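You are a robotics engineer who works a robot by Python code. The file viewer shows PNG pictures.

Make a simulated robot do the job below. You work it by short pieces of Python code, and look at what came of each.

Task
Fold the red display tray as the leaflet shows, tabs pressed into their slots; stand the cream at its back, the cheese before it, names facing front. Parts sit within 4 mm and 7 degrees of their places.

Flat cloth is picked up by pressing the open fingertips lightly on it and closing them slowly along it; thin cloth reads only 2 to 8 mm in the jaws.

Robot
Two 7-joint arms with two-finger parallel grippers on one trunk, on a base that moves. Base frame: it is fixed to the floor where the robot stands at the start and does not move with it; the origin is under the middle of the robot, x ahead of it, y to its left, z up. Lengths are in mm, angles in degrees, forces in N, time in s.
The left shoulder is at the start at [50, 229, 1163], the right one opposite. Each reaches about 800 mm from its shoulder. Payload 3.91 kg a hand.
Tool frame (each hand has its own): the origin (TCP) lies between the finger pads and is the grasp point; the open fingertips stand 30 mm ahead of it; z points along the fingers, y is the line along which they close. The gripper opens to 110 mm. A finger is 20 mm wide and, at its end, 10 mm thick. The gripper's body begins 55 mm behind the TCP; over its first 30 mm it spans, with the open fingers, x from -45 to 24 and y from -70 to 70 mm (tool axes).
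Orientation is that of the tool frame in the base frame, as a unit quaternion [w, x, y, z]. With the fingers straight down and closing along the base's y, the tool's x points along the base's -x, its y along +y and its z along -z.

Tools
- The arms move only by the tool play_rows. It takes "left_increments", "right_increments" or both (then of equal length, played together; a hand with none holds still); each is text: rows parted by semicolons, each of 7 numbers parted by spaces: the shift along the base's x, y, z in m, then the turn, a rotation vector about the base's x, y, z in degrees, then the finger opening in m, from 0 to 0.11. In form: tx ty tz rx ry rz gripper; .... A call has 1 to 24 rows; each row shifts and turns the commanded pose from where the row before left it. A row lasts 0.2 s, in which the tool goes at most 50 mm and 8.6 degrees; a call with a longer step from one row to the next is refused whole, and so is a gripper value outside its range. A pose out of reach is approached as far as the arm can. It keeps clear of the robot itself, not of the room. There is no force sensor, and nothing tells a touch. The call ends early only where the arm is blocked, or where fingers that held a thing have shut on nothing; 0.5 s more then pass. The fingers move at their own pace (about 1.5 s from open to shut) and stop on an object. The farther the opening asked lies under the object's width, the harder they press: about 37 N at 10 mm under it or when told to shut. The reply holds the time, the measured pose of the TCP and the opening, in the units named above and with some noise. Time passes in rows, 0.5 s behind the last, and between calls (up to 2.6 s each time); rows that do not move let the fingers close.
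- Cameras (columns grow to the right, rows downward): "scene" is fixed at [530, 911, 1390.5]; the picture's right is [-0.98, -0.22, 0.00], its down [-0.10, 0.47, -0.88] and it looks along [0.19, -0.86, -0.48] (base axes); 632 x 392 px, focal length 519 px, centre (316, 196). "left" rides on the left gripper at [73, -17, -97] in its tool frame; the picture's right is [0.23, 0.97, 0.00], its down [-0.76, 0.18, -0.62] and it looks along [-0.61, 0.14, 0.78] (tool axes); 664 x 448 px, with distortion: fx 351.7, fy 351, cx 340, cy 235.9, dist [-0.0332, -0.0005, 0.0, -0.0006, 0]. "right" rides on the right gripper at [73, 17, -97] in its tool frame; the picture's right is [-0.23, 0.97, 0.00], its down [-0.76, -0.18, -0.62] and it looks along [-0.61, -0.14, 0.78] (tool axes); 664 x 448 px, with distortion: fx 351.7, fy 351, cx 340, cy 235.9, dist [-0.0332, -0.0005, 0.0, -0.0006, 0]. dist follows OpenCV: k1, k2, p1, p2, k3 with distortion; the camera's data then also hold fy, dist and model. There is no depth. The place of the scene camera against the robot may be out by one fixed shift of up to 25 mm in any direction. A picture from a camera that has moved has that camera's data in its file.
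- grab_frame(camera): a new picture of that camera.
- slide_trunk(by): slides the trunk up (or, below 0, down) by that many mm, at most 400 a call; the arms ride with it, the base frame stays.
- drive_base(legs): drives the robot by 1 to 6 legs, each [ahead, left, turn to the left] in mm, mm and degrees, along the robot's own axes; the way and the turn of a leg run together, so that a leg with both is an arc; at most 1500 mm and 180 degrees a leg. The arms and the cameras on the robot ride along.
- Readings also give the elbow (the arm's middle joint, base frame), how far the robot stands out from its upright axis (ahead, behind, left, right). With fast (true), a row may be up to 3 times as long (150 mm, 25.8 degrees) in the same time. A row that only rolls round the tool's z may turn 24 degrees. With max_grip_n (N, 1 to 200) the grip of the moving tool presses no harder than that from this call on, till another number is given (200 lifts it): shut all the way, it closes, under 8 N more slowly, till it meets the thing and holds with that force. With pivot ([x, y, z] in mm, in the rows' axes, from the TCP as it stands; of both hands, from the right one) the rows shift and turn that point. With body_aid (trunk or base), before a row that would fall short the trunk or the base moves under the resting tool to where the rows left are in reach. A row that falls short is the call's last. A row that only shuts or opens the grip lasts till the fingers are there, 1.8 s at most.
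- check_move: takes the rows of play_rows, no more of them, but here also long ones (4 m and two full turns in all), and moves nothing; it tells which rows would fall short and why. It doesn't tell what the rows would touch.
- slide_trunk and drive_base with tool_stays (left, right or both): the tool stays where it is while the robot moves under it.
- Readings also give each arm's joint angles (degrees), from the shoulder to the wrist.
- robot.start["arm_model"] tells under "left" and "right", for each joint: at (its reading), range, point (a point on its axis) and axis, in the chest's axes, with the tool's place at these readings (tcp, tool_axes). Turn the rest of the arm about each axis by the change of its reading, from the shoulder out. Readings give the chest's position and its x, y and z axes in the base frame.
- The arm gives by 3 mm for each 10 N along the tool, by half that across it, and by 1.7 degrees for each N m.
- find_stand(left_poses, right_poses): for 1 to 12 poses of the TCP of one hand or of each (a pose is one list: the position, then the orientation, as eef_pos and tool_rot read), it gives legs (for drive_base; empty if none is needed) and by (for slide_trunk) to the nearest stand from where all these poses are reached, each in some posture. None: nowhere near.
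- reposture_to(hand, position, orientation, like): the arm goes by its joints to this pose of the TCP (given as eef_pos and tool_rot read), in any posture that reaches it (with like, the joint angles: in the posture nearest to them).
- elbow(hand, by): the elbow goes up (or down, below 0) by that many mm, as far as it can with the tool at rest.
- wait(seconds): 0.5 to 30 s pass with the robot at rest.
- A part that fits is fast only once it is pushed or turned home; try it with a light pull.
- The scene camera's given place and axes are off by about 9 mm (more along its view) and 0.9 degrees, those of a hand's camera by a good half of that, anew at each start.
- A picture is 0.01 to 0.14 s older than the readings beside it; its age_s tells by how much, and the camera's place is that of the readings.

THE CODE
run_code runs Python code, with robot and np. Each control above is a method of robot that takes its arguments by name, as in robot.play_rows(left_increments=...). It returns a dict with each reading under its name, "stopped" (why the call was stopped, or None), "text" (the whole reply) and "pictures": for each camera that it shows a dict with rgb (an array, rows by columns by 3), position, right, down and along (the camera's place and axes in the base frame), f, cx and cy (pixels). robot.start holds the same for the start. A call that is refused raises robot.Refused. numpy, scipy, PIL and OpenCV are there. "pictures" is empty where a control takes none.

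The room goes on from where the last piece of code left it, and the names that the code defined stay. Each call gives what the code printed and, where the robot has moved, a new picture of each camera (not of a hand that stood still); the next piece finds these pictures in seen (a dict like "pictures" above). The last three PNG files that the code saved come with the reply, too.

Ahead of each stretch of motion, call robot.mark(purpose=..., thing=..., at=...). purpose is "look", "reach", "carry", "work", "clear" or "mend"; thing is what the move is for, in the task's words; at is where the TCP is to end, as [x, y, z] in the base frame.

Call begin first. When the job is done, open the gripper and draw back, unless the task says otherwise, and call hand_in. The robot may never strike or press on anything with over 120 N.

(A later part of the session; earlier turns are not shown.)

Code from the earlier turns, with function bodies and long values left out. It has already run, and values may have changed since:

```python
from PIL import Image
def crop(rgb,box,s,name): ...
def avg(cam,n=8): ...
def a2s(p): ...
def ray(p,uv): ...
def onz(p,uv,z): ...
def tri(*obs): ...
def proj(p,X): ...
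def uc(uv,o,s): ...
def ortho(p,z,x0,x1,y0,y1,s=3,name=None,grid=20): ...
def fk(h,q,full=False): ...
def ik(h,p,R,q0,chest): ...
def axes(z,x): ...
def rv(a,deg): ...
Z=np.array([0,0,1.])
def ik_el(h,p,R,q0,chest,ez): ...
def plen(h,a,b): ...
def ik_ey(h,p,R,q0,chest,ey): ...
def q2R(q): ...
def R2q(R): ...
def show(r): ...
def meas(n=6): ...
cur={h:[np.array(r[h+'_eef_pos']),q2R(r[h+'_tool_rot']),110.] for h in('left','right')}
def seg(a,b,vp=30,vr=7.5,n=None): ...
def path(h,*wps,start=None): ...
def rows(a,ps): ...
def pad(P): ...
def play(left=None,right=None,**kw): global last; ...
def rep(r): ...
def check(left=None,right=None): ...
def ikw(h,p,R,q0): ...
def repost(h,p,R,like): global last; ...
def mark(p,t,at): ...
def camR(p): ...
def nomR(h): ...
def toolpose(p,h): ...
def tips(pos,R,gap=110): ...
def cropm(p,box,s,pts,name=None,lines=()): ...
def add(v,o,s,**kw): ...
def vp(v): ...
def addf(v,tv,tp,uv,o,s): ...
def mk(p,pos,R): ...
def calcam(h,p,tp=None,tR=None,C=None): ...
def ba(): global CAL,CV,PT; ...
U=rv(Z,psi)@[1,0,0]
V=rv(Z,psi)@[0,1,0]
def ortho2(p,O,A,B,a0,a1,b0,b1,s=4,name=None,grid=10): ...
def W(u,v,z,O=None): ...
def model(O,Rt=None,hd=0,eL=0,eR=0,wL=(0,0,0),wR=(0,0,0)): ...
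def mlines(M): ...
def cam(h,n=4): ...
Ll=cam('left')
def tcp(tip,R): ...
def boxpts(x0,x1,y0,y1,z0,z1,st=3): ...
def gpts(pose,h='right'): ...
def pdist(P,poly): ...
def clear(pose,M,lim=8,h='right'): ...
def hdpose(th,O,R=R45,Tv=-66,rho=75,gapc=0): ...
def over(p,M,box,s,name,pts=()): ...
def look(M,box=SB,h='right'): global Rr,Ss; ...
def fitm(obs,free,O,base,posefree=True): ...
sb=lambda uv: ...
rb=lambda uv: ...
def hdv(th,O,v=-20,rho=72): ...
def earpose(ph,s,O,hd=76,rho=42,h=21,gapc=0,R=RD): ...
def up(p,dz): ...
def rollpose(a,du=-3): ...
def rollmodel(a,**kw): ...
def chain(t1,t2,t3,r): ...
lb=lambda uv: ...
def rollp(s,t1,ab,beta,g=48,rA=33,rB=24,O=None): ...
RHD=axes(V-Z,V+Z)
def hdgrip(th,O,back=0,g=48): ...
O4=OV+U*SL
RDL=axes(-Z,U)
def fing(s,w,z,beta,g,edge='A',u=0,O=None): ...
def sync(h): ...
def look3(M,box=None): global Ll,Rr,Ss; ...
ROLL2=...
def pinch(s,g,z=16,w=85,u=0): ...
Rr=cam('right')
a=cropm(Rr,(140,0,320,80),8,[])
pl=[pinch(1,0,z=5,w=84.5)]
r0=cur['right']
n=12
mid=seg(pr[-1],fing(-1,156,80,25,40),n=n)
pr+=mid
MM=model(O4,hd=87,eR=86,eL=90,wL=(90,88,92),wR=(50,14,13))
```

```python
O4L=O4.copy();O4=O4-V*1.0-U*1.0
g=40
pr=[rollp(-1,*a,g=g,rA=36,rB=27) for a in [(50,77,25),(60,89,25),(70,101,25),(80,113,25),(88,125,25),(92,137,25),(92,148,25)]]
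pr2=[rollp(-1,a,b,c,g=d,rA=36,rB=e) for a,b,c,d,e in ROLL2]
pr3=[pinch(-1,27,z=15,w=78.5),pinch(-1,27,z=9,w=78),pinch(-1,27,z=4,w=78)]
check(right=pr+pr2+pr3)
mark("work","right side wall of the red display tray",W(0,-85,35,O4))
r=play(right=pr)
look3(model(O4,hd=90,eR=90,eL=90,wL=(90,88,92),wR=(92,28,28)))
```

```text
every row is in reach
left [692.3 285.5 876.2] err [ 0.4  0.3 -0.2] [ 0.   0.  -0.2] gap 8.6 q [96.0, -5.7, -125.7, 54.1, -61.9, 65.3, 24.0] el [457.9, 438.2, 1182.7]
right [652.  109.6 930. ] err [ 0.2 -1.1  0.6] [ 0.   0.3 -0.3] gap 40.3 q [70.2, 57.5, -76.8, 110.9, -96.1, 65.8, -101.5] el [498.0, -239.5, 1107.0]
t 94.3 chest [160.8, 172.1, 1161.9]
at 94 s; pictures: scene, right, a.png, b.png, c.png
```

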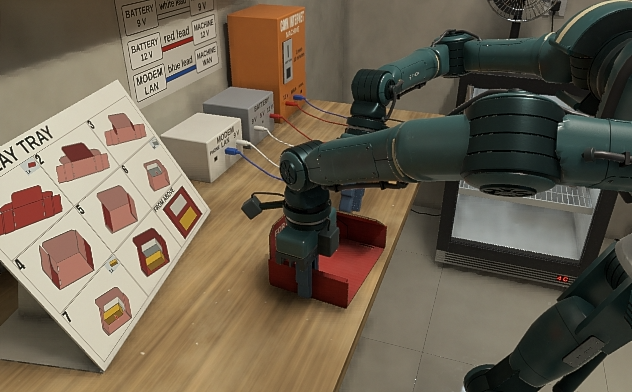

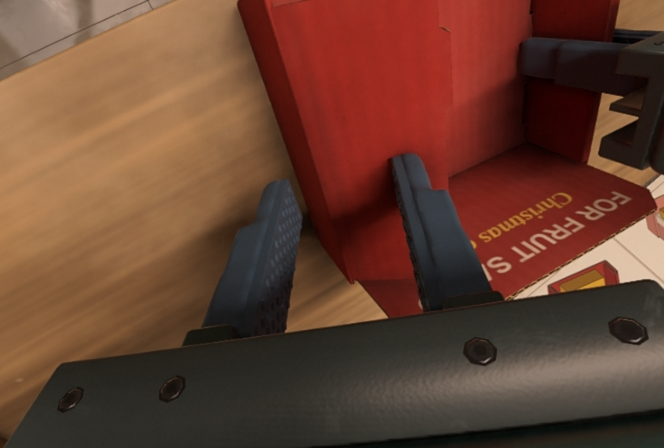

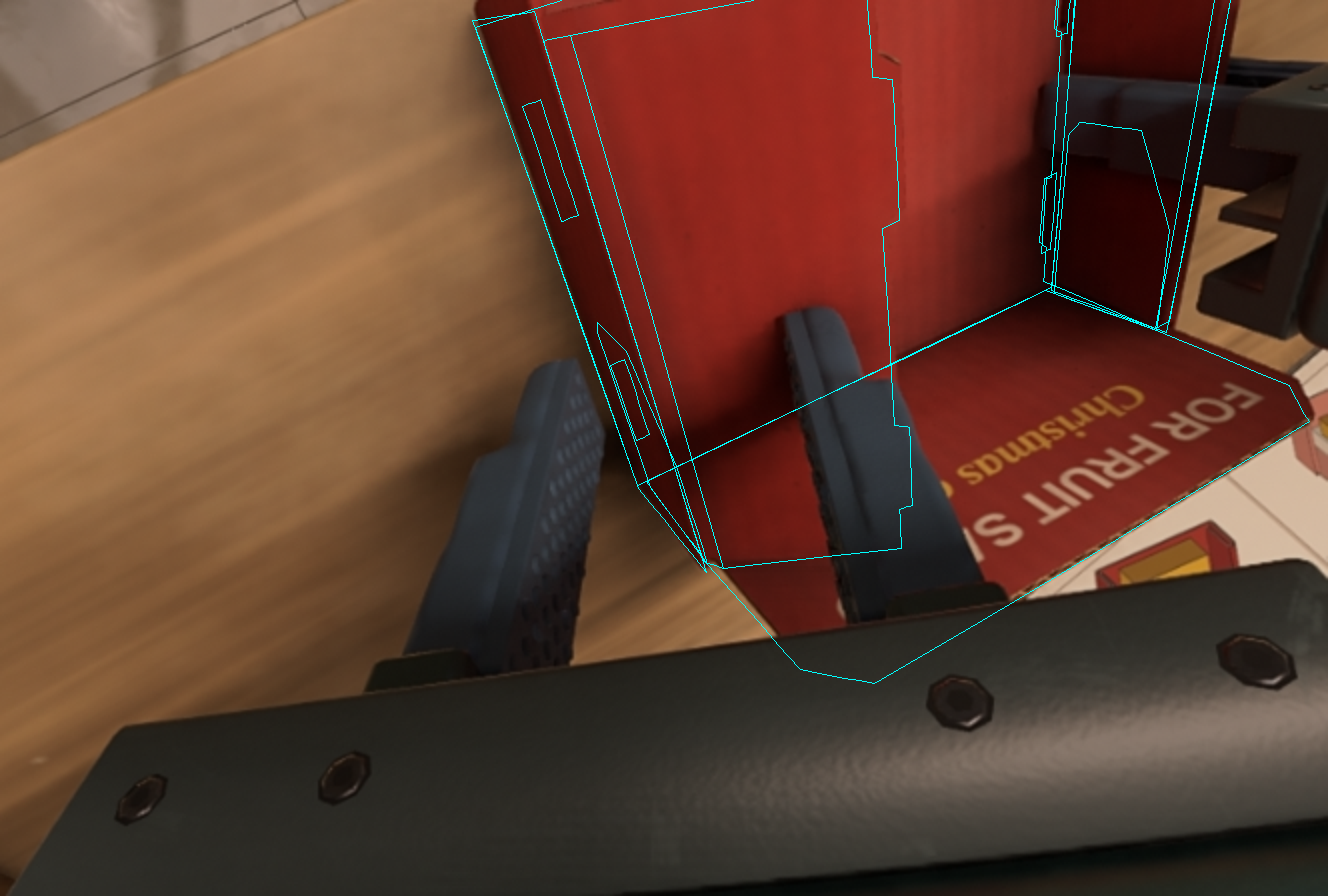

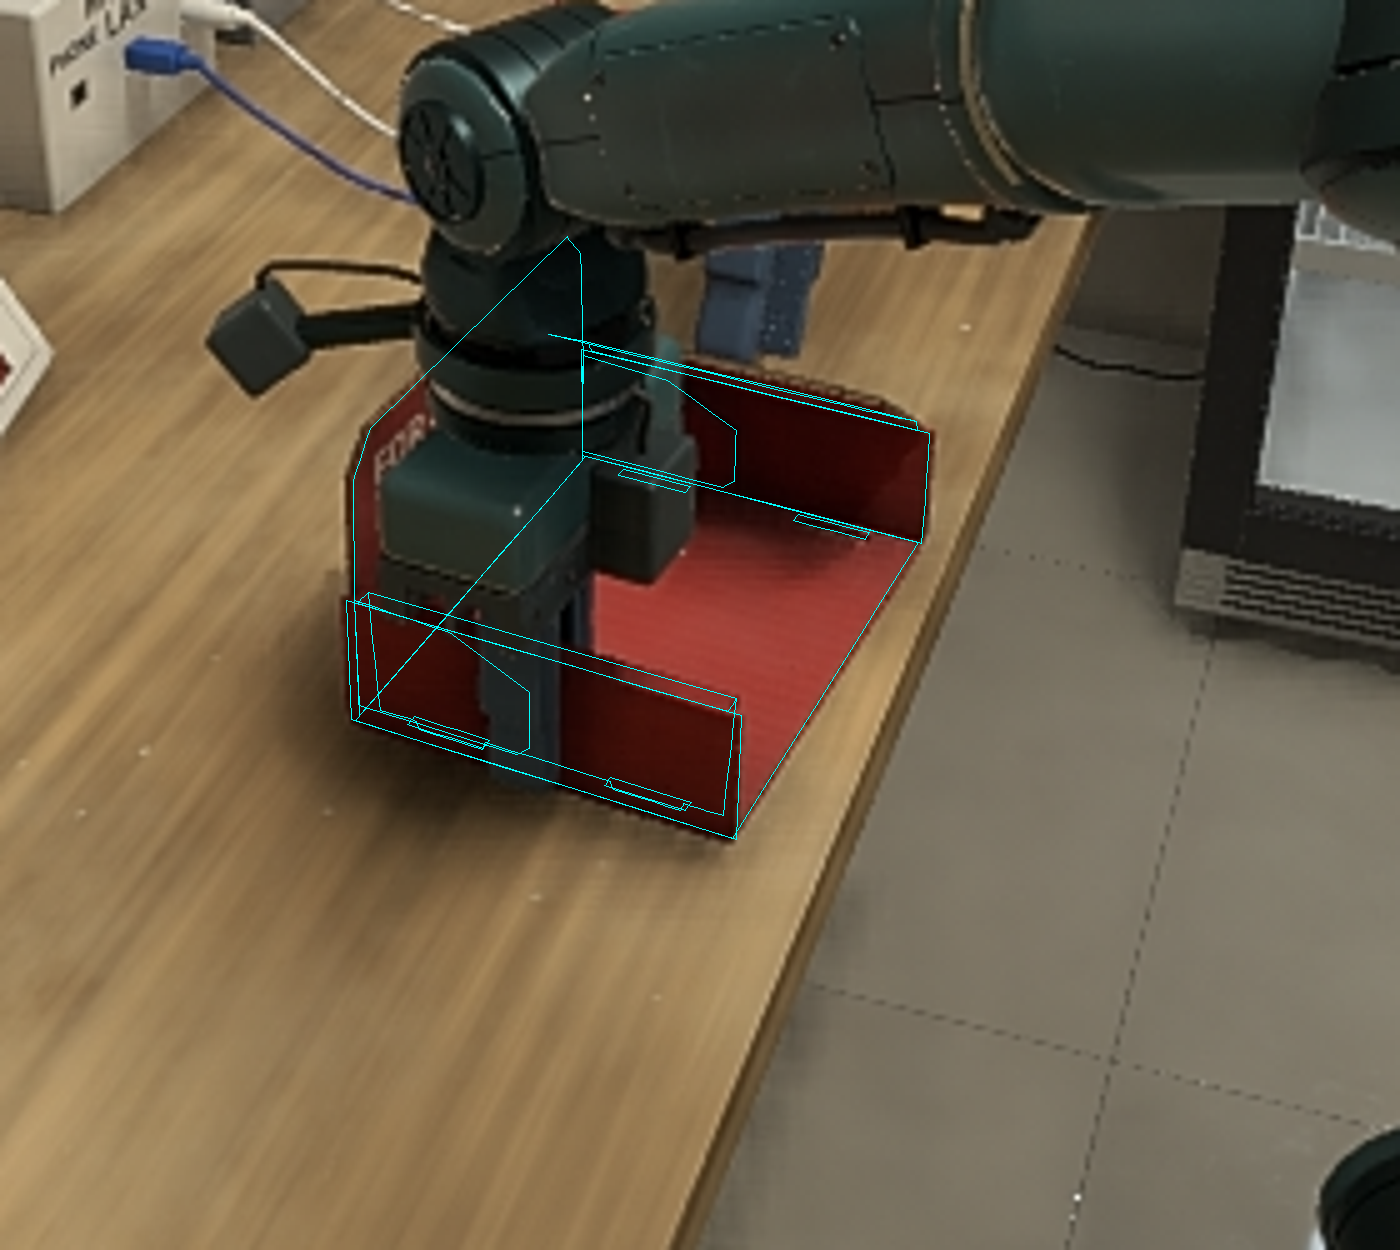

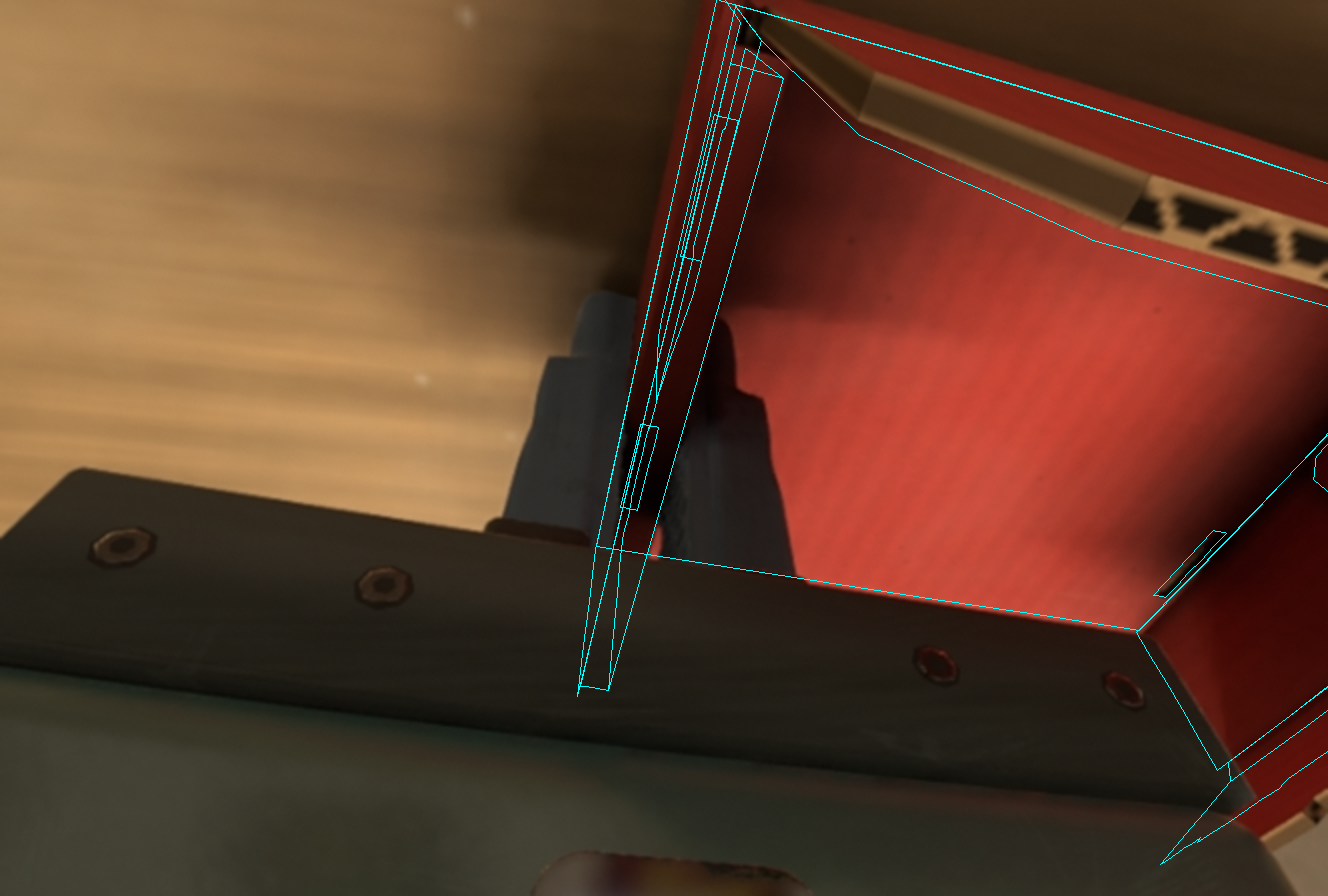

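```python
ROLL3=[(91,160,24,40,27),(90,173,22,40,27),(90,186,19,40,27),(90,200,16,37,28),(90,213,12,34,29),(90,226,8,31,30),(90,237,4,27,32)]
pr2=[rollp(-1,a,b,c,g=d,rA=36,rB=e) for a,b,c,d,e in ROLL3]
pr3=[pinch(-1,27,z=15,w=77.5),pinch(-1,27,z=9,w=77.5),pinch(-1,27,z=4.5,w=77.5)]
r=play(right=pr2+pr3)
look3(model(O4,hd=90,eR=90,eL=90,wL=(90,88,92),wR=(89,79,79)))
```

```text
left [692.  285.2 876.8] err [ 0.1 -0.   0.4] [ 0.   0.  -0.2] gap 8.6 q [95.9, -5.8, -125.7, 53.9, -61.8, 65.4, 24.0] el [457.8, 438.4, 1181.5]
right [654.6 127.9 881.6] err [-0.7  1.5  5.7] [ 0.2 -0.4 -0.2] gap 26.2 q [74.6, 39.8, -85.9, 98.0, -102.7, 85.6, -94.4] el [550.3, -151.3, 1096.2]
t 96.8 chest [159.9, 171.0, 1162.1]
at 97 s; pictures: scene, right, a.png, b.png, c.png
```

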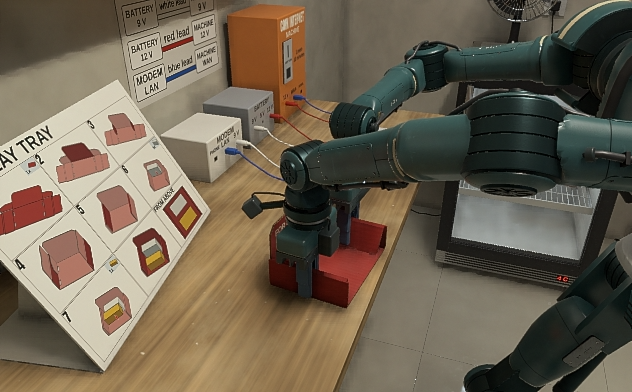

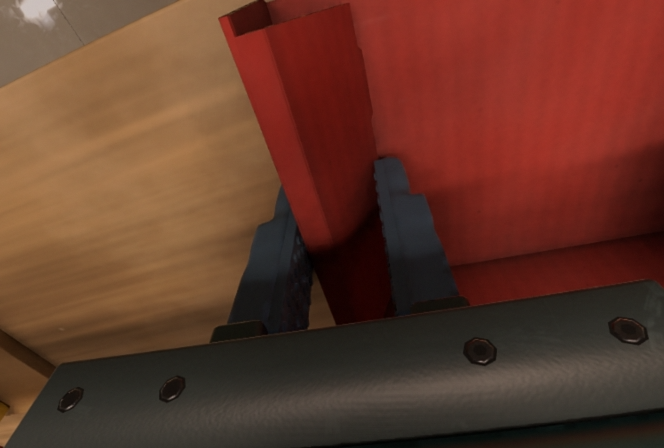

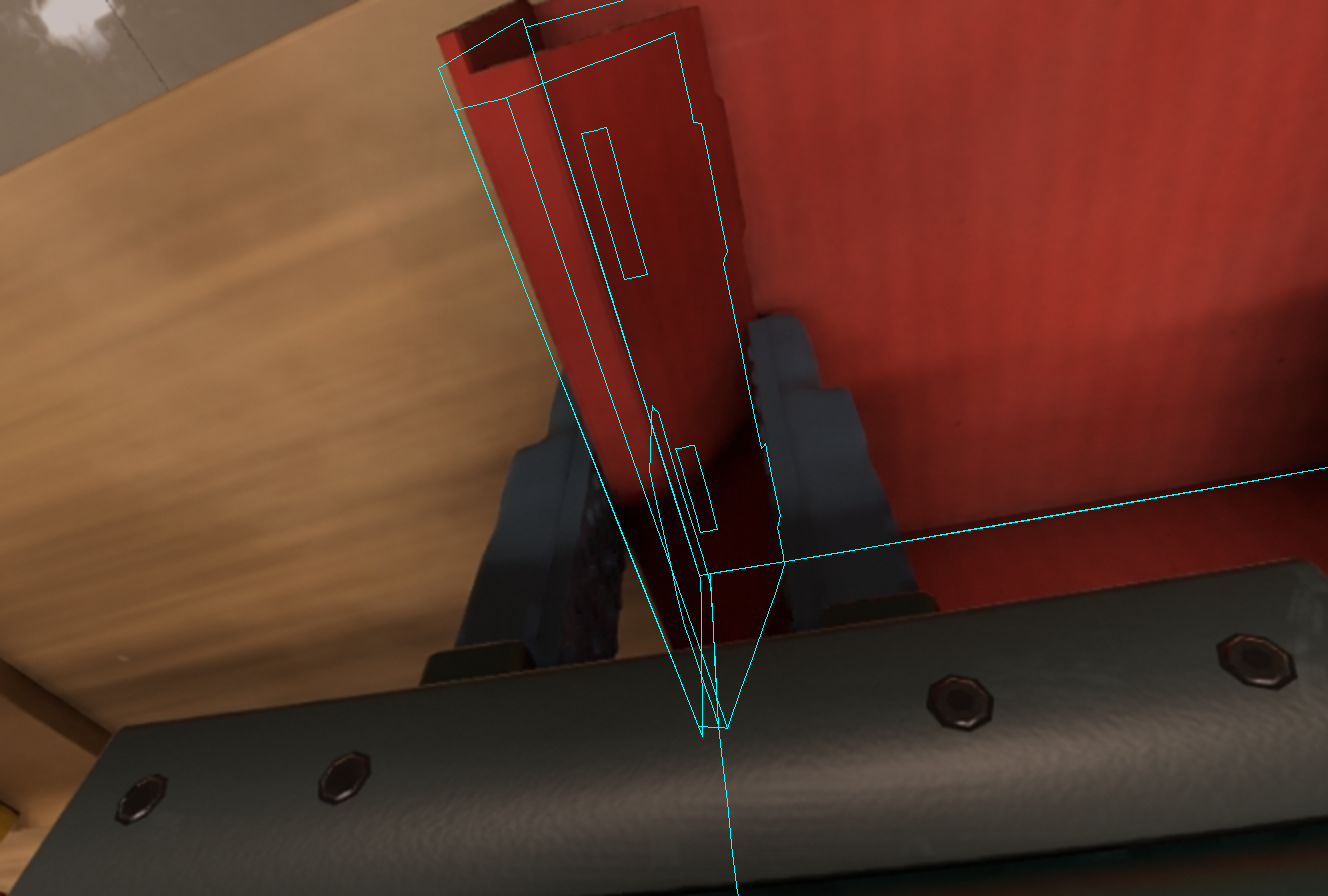

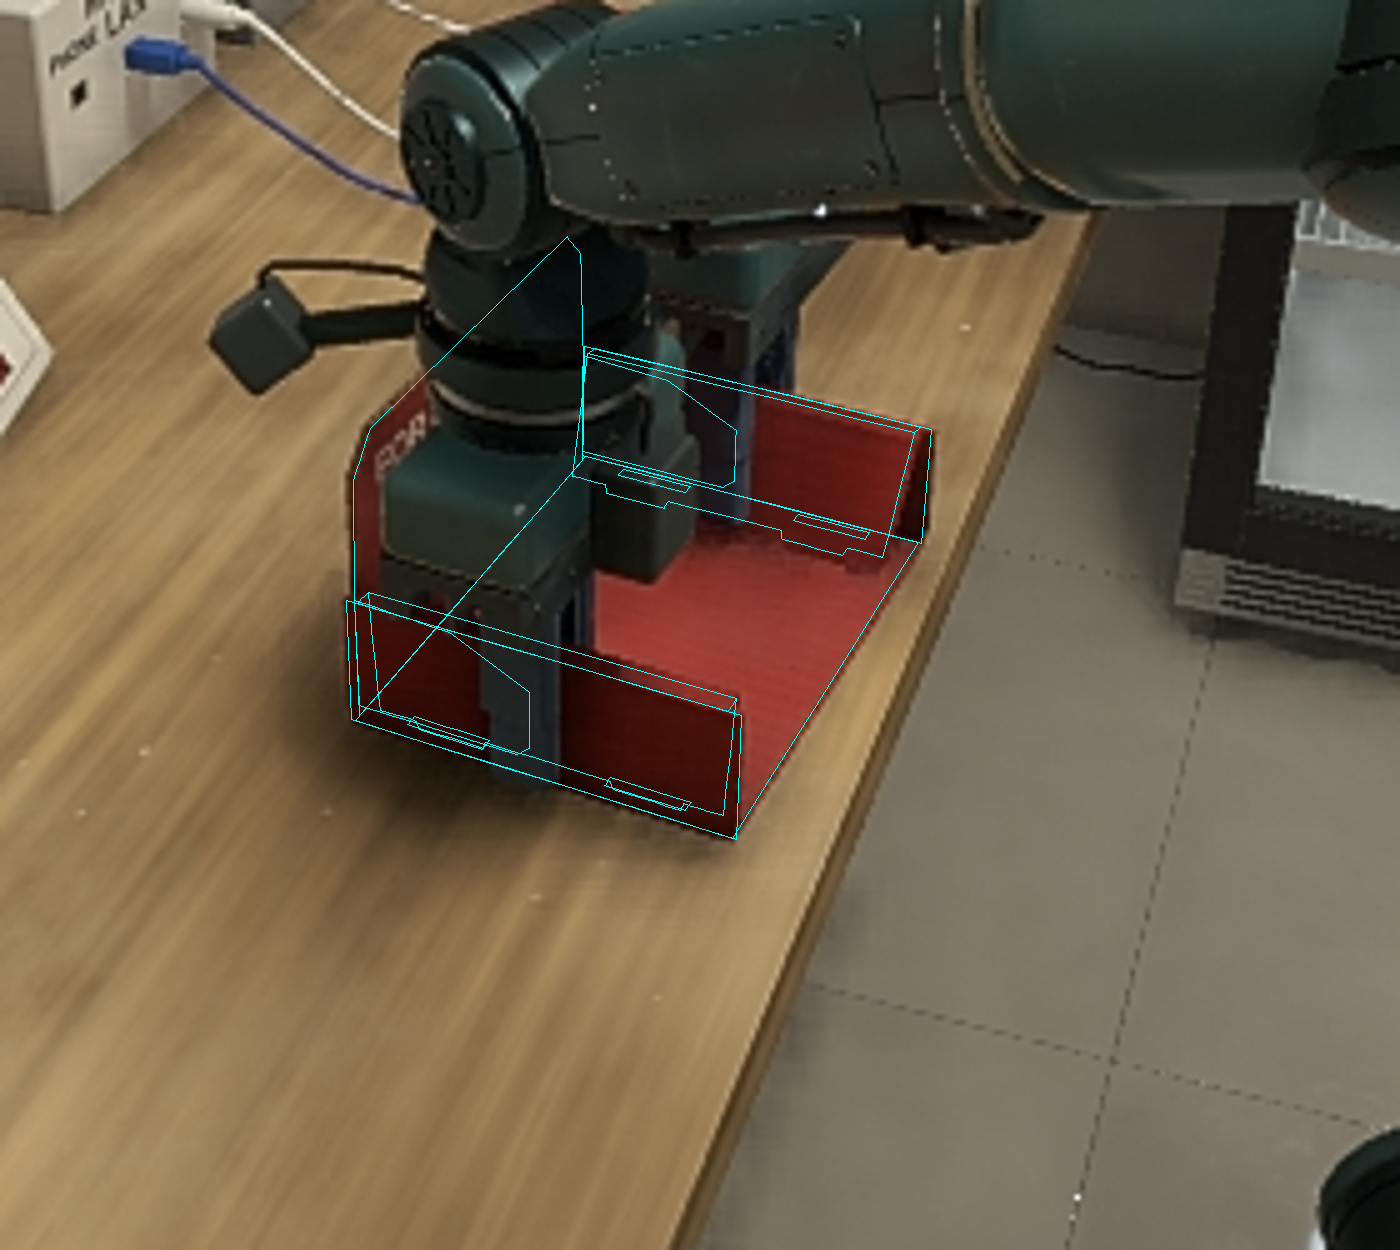

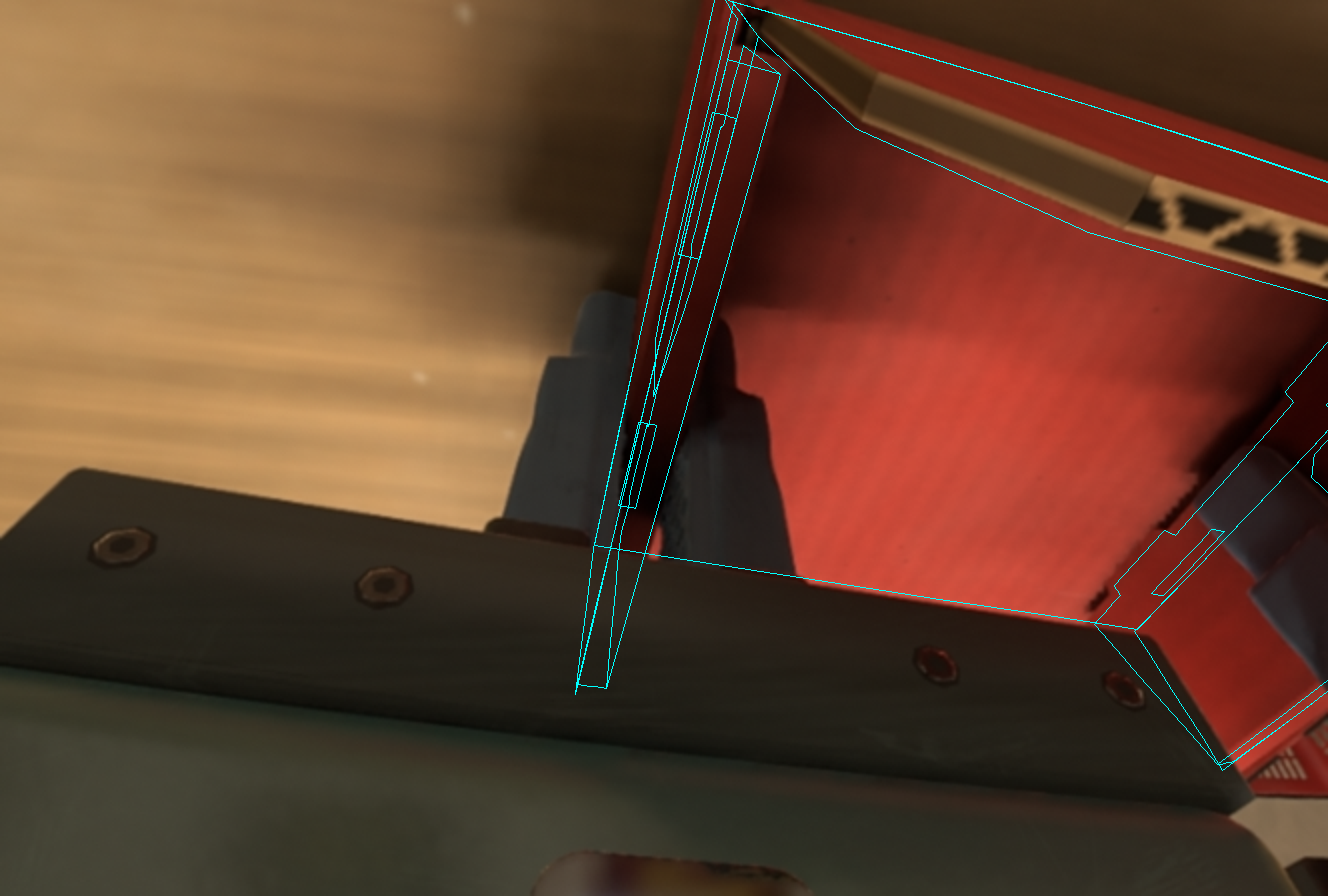

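```python
pr=[pinch(-1,30,z=5,w=76.5),pinch(-1,30,z=4.5,w=76.5),pinch(-1,30,z=4.5,w=77),pinch(-1,20,z=5,w=80),pinch(-1,14,z=5.7,w=82.5),pinch(-1,0,z=5.7,w=84.8),pinch(-1,0,z=5.7,w=84.8)]
r=play(right=pr)
look3(None)
a=cropm(Ll,(524,170,664,330),6,[],'c.png')
```

```text
left [692.4 285.6 877.2] err [0.5 0.4 0.8] [ 0.1 -0.  -0.2] gap 8.6 q [96.0, -5.8, -125.7, 54.0, -61.9, 65.4, 24.1] el [459.8, 437.4, 1181.6]
right [654.4 120.  878.6] err [0.7 0.8 1.5] [ 0.1 -0.1 -0.1] gap 8.8 q [74.2, 41.2, -86.0, 98.9, -102.8, 85.2, -94.8] el [545.4, -158.9, 1094.7]
t 98.3 chest [160.3, 171.2, 1162.1]
at 98 s; pictures: scene, right, a.png, b.png, c.png
```

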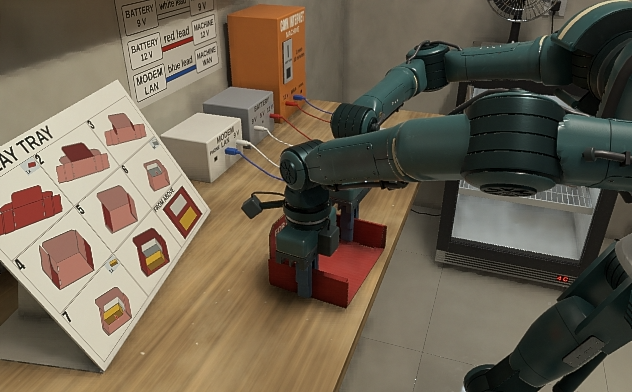

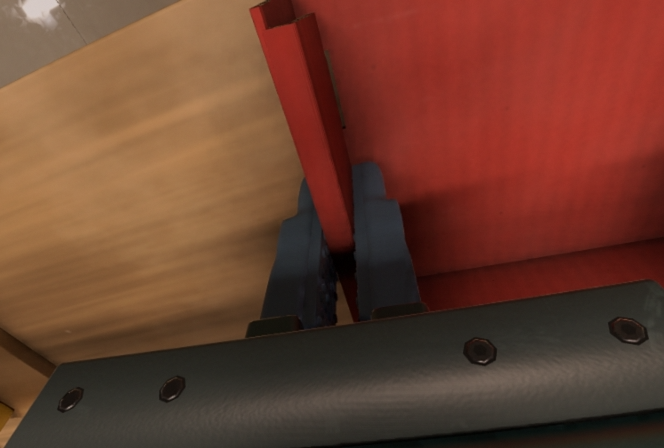

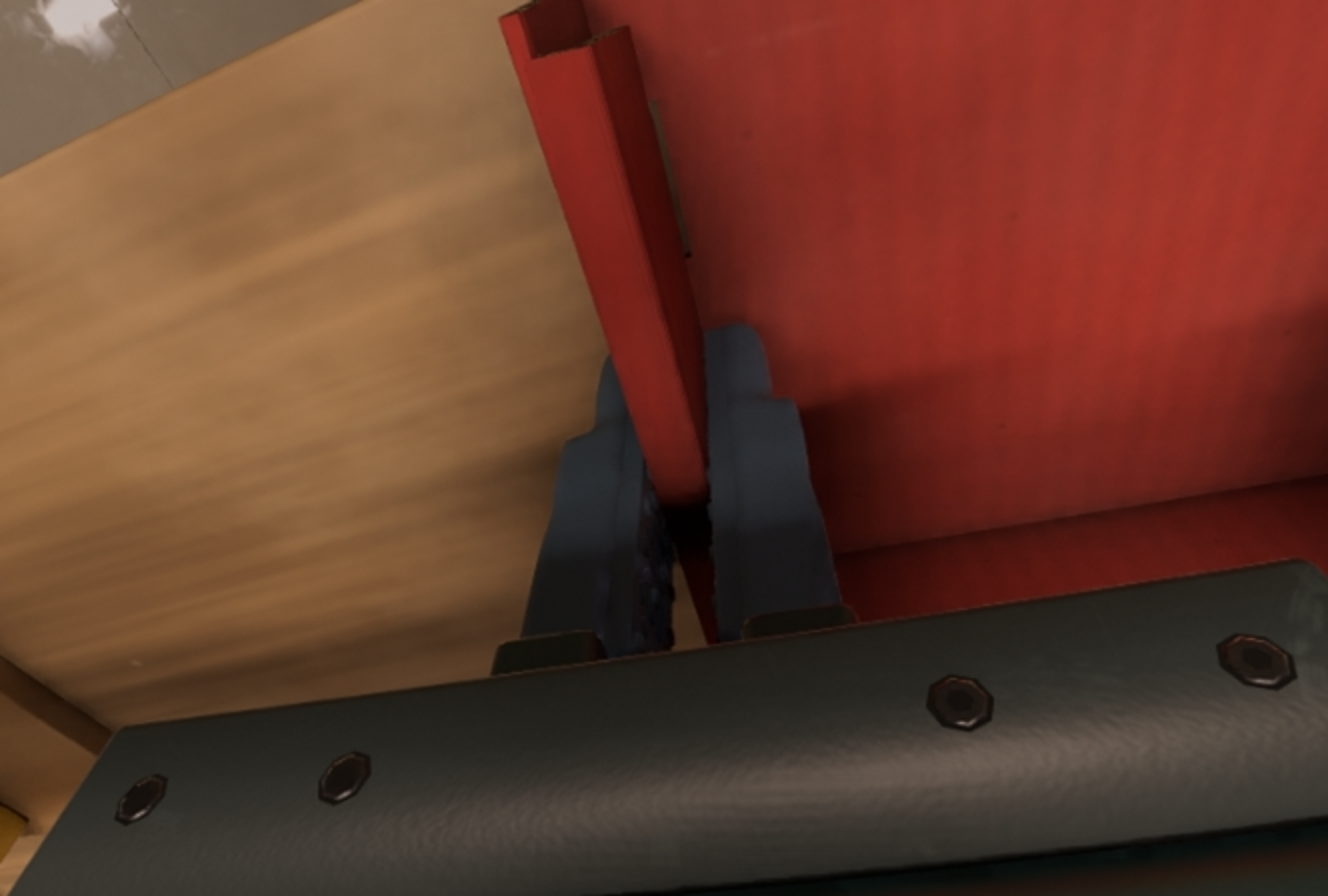

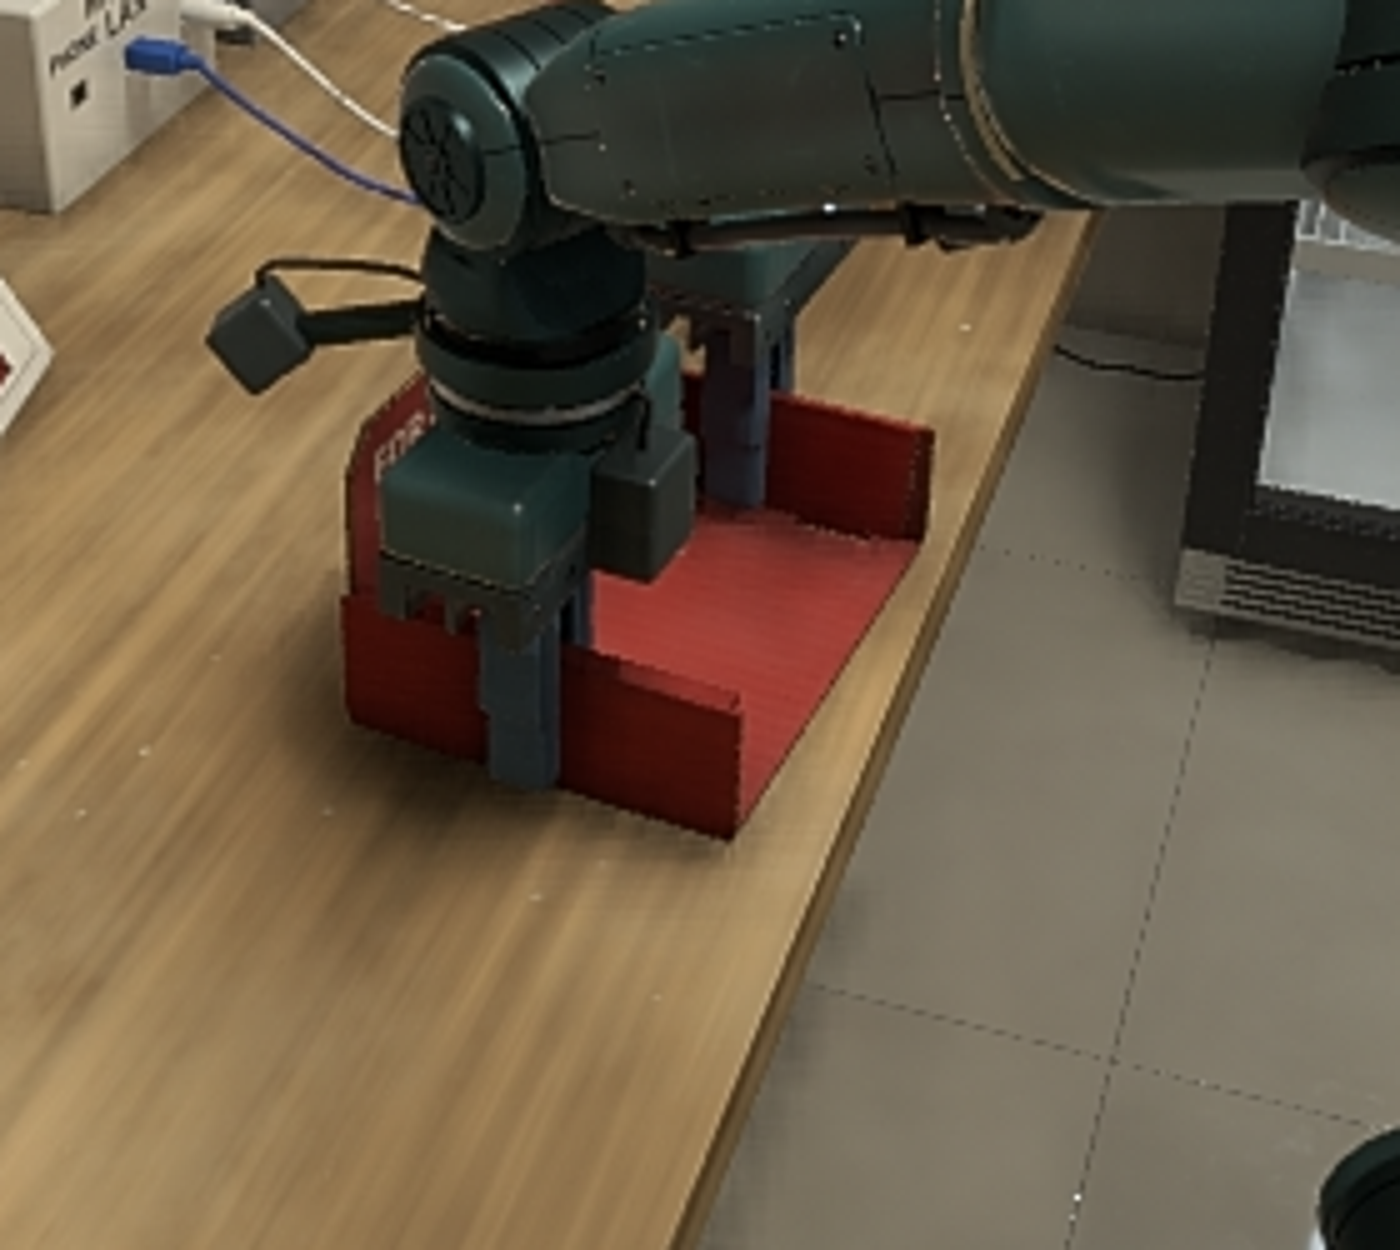

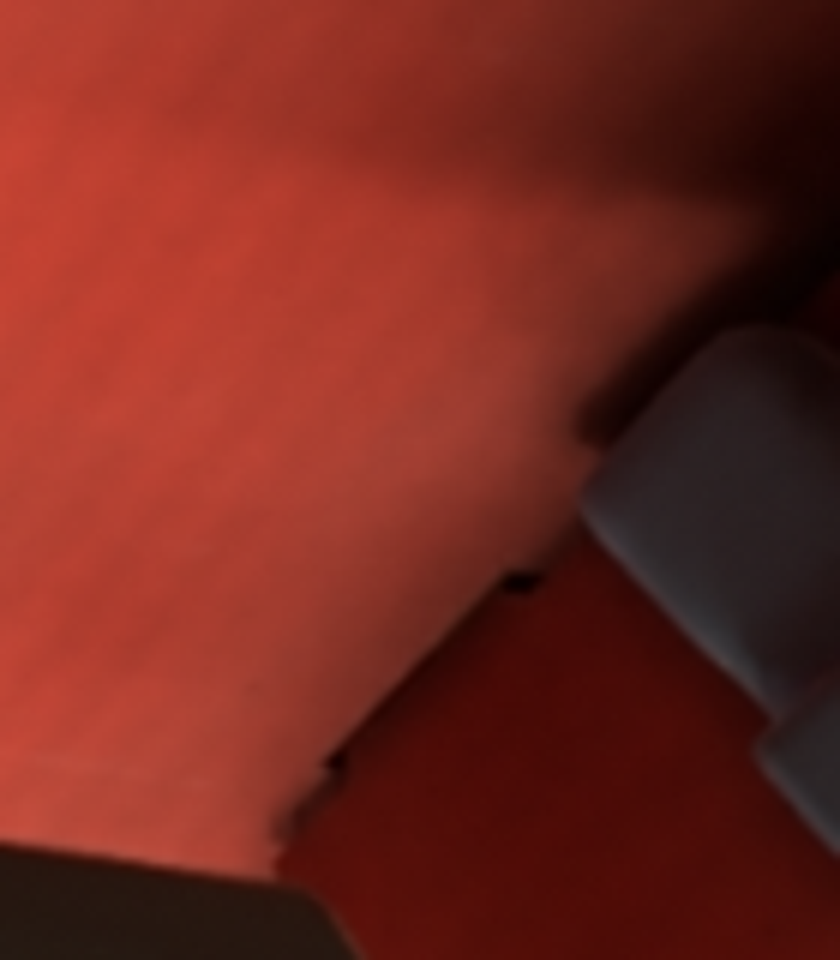

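```python
def pinchL(g,z,w=84.5): return [W(0,w,z+30,O4L),RDL,g]
pr=[pinch(-1,0,z=2,w=84.6),pinch(-1,18,z=3,w=84.6),pinch(-1,18,z=4,w=84.6),pinch(-1,18,z=6,w=84.6)]
pl=[pinchL(0,5),pinchL(18,5),pinchL(18,5),pinchL(18,6)]
mark("work","tabs of the red display tray",W(0,-86,74,O4))
r=play(pl,pr)
look3(None)
a=cropm(Ll,(524,170,664,330),6,[],'c.png')
```

```text
left [692.4 285.3 877.3] err [ 0.5  0.1 -0.1] [ 0.1 -0.  -0.2] gap 17.6 q [96.1, -5.7, -125.7, 54.1, -61.9, 65.4, 24.2] el [459.8, 437.4, 1181.6]
right [654.1 118.1 878. ] err [ 0.3 -1.3  0.6] [ 0.1 -0.1 -0.1] gap 18.6 q [74.2, 41.3, -86.0, 98.9, -102.8, 85.3, -94.8] el [547.7, -162.2, 1094.9]
t 99.5 chest [160.4, 171.0, 1162.0]
at 100 s; pictures: scene, right, left, a.png, b.png, c.png
```

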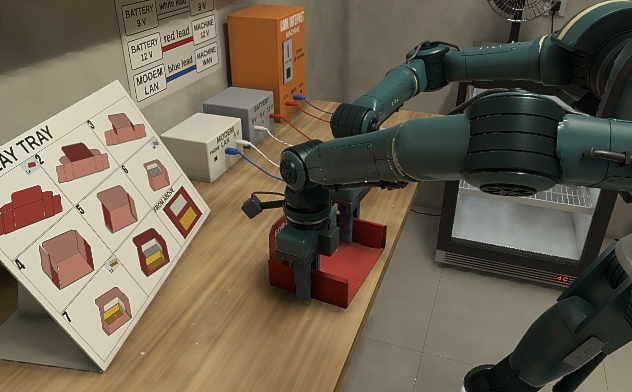

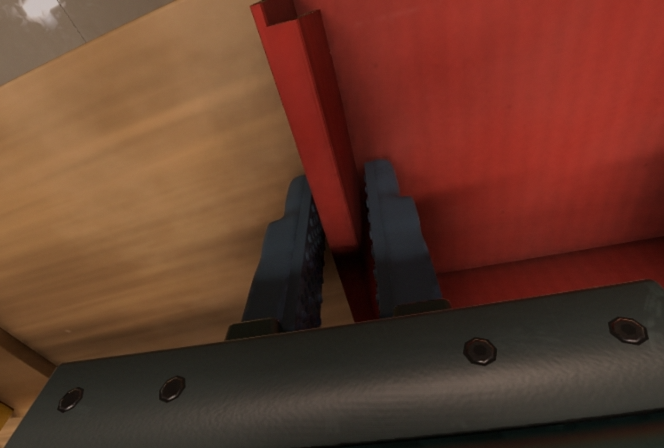

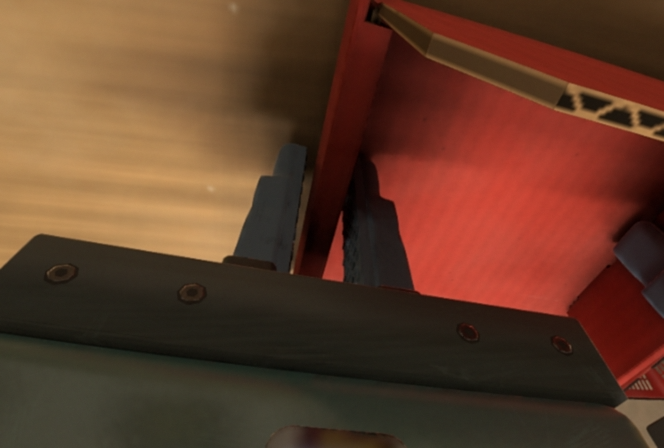

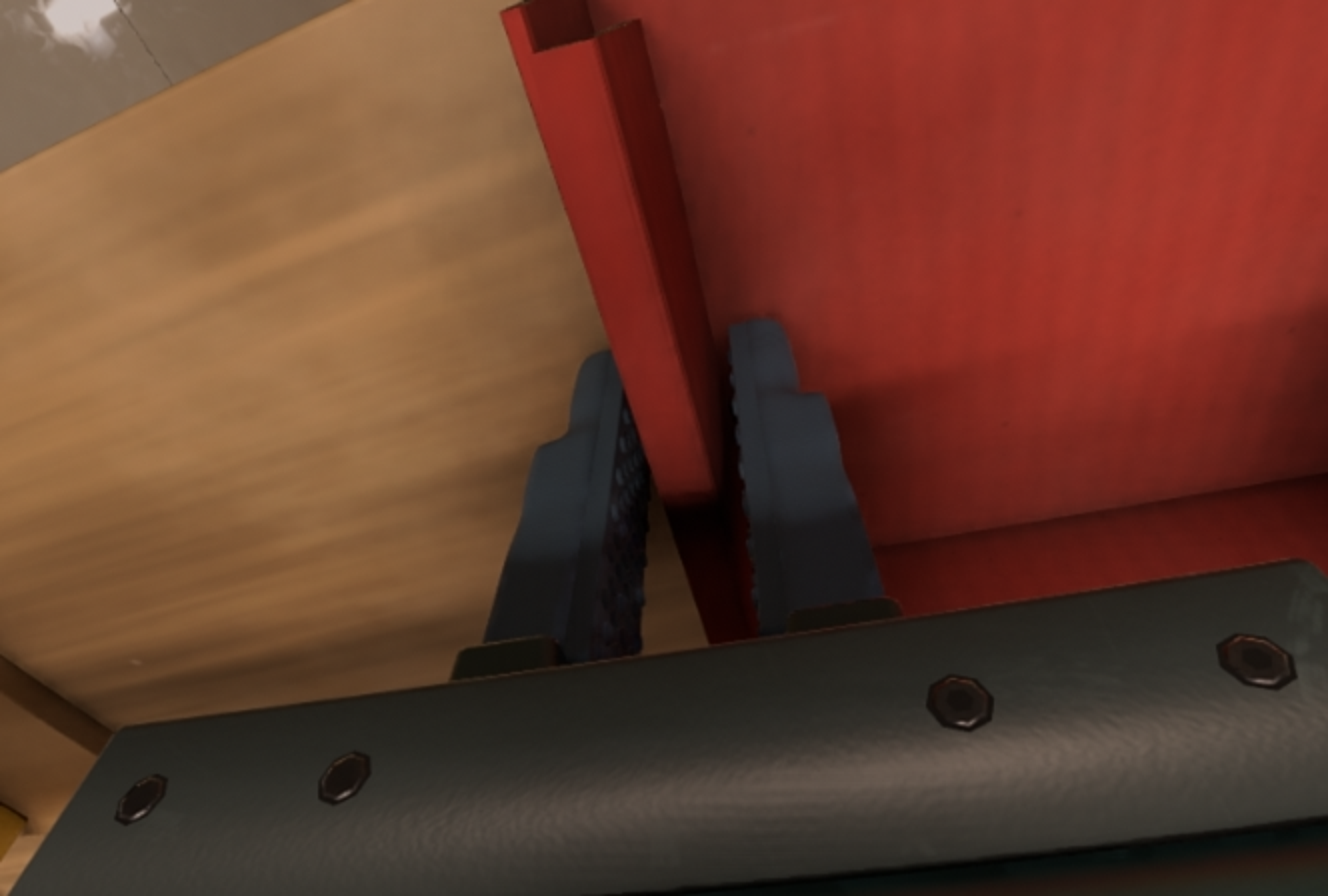

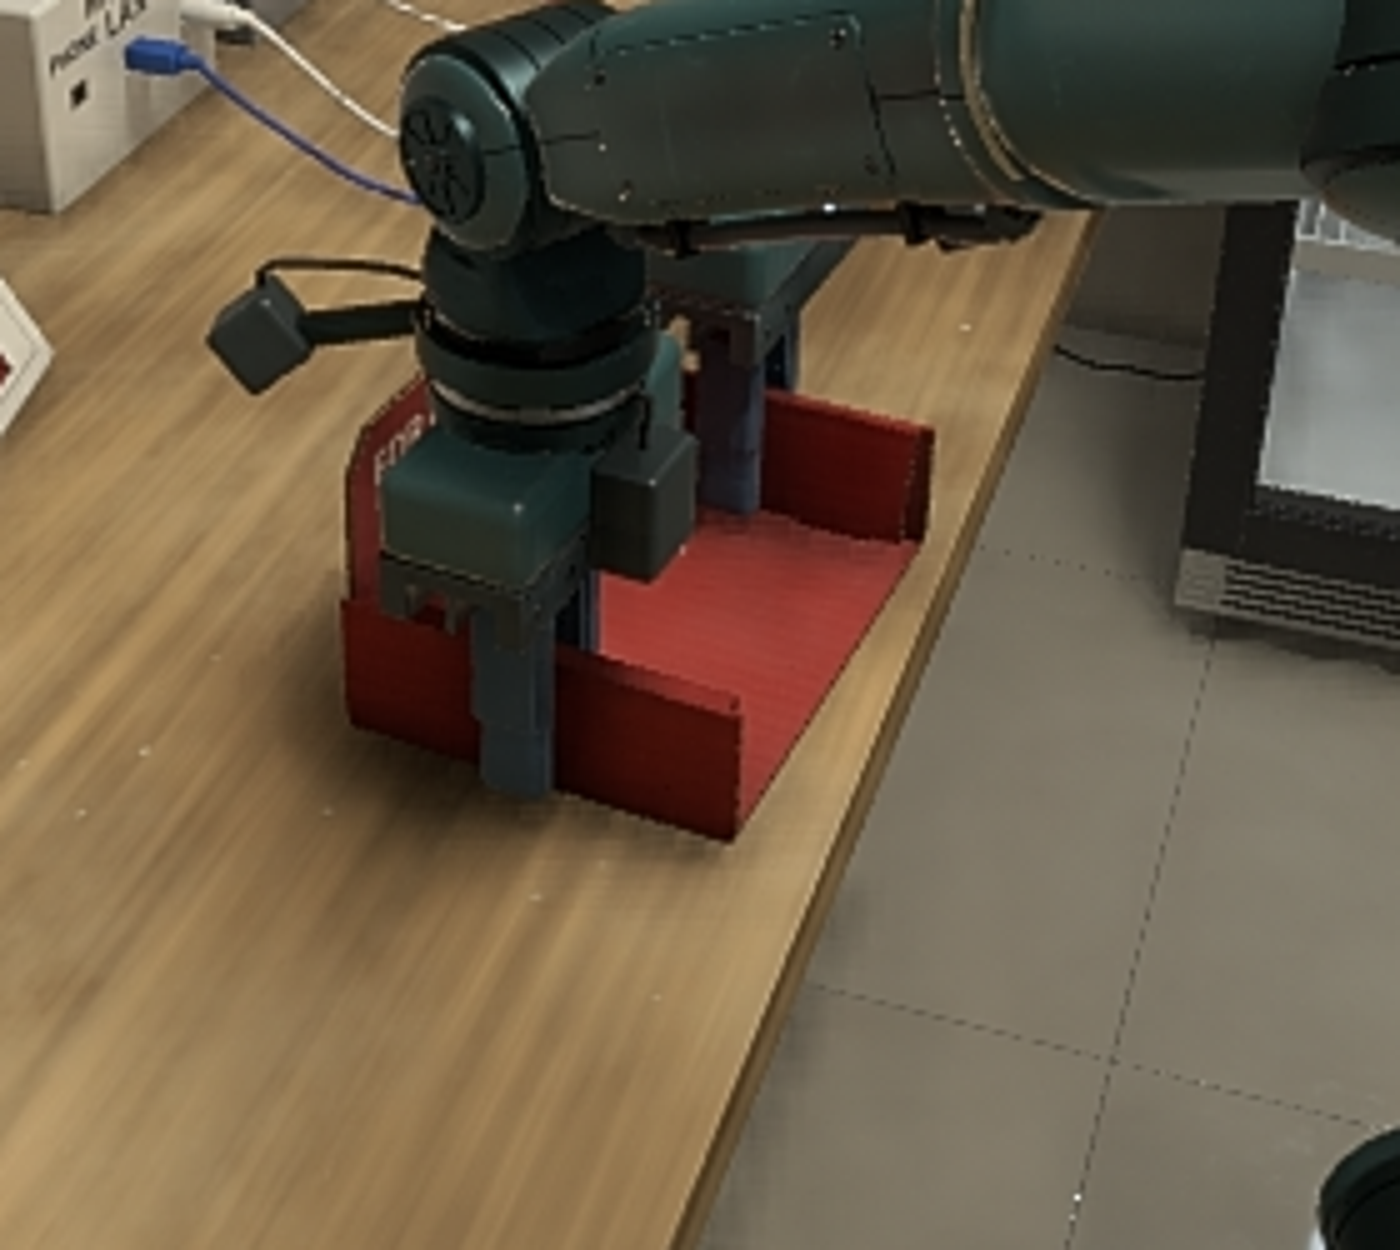

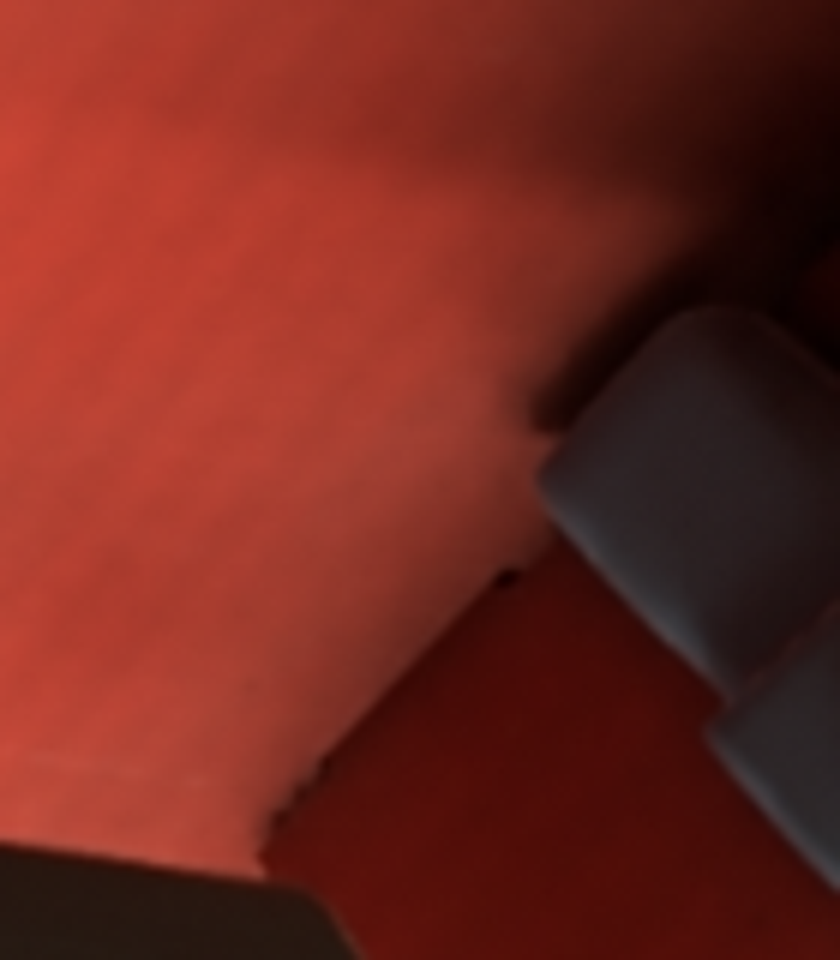

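```python
zs=[(18,32),(18,57),(0,58),(0,58),(0,52),(0,47),(0,43),(0,43)]
pr=[pinch(-1,g,z=z,w=84.6 if g else 86.5) for g,z in zs];pl=[pinchL(g,z,84.5 if g else 86.5) for g,z in zs]
r=play(pl,pr)
look3(None)
a=cropm(Ll,(440,60,664,330),4,[],'c.png');LP=Ll;RP=Rr
```

```text
left [692.7 285.1 920.8] err [ 0.3 -2.1  6.4] [-0.  -0.1 -0.1] gap 0.2 q [100.3, -4.4, -123.3, 55.6, -60.5, 69.2, 23.9] el [459.3, 442.0, 1206.3]
right [652.9 118.  921.1] err [-0.5  0.4  6.7] [ 0.3 -0.2 -0.1] gap 0.0 q [78.7, 42.1, -84.8, 100.7, -98.6, 88.9, -94.3] el [548.3, -166.3, 1117.9]
t 101.3 chest [158.9, 170.1, 1162.8]
at 101 s; pictures: scene, right, left, a.png, b.png, c.png
```

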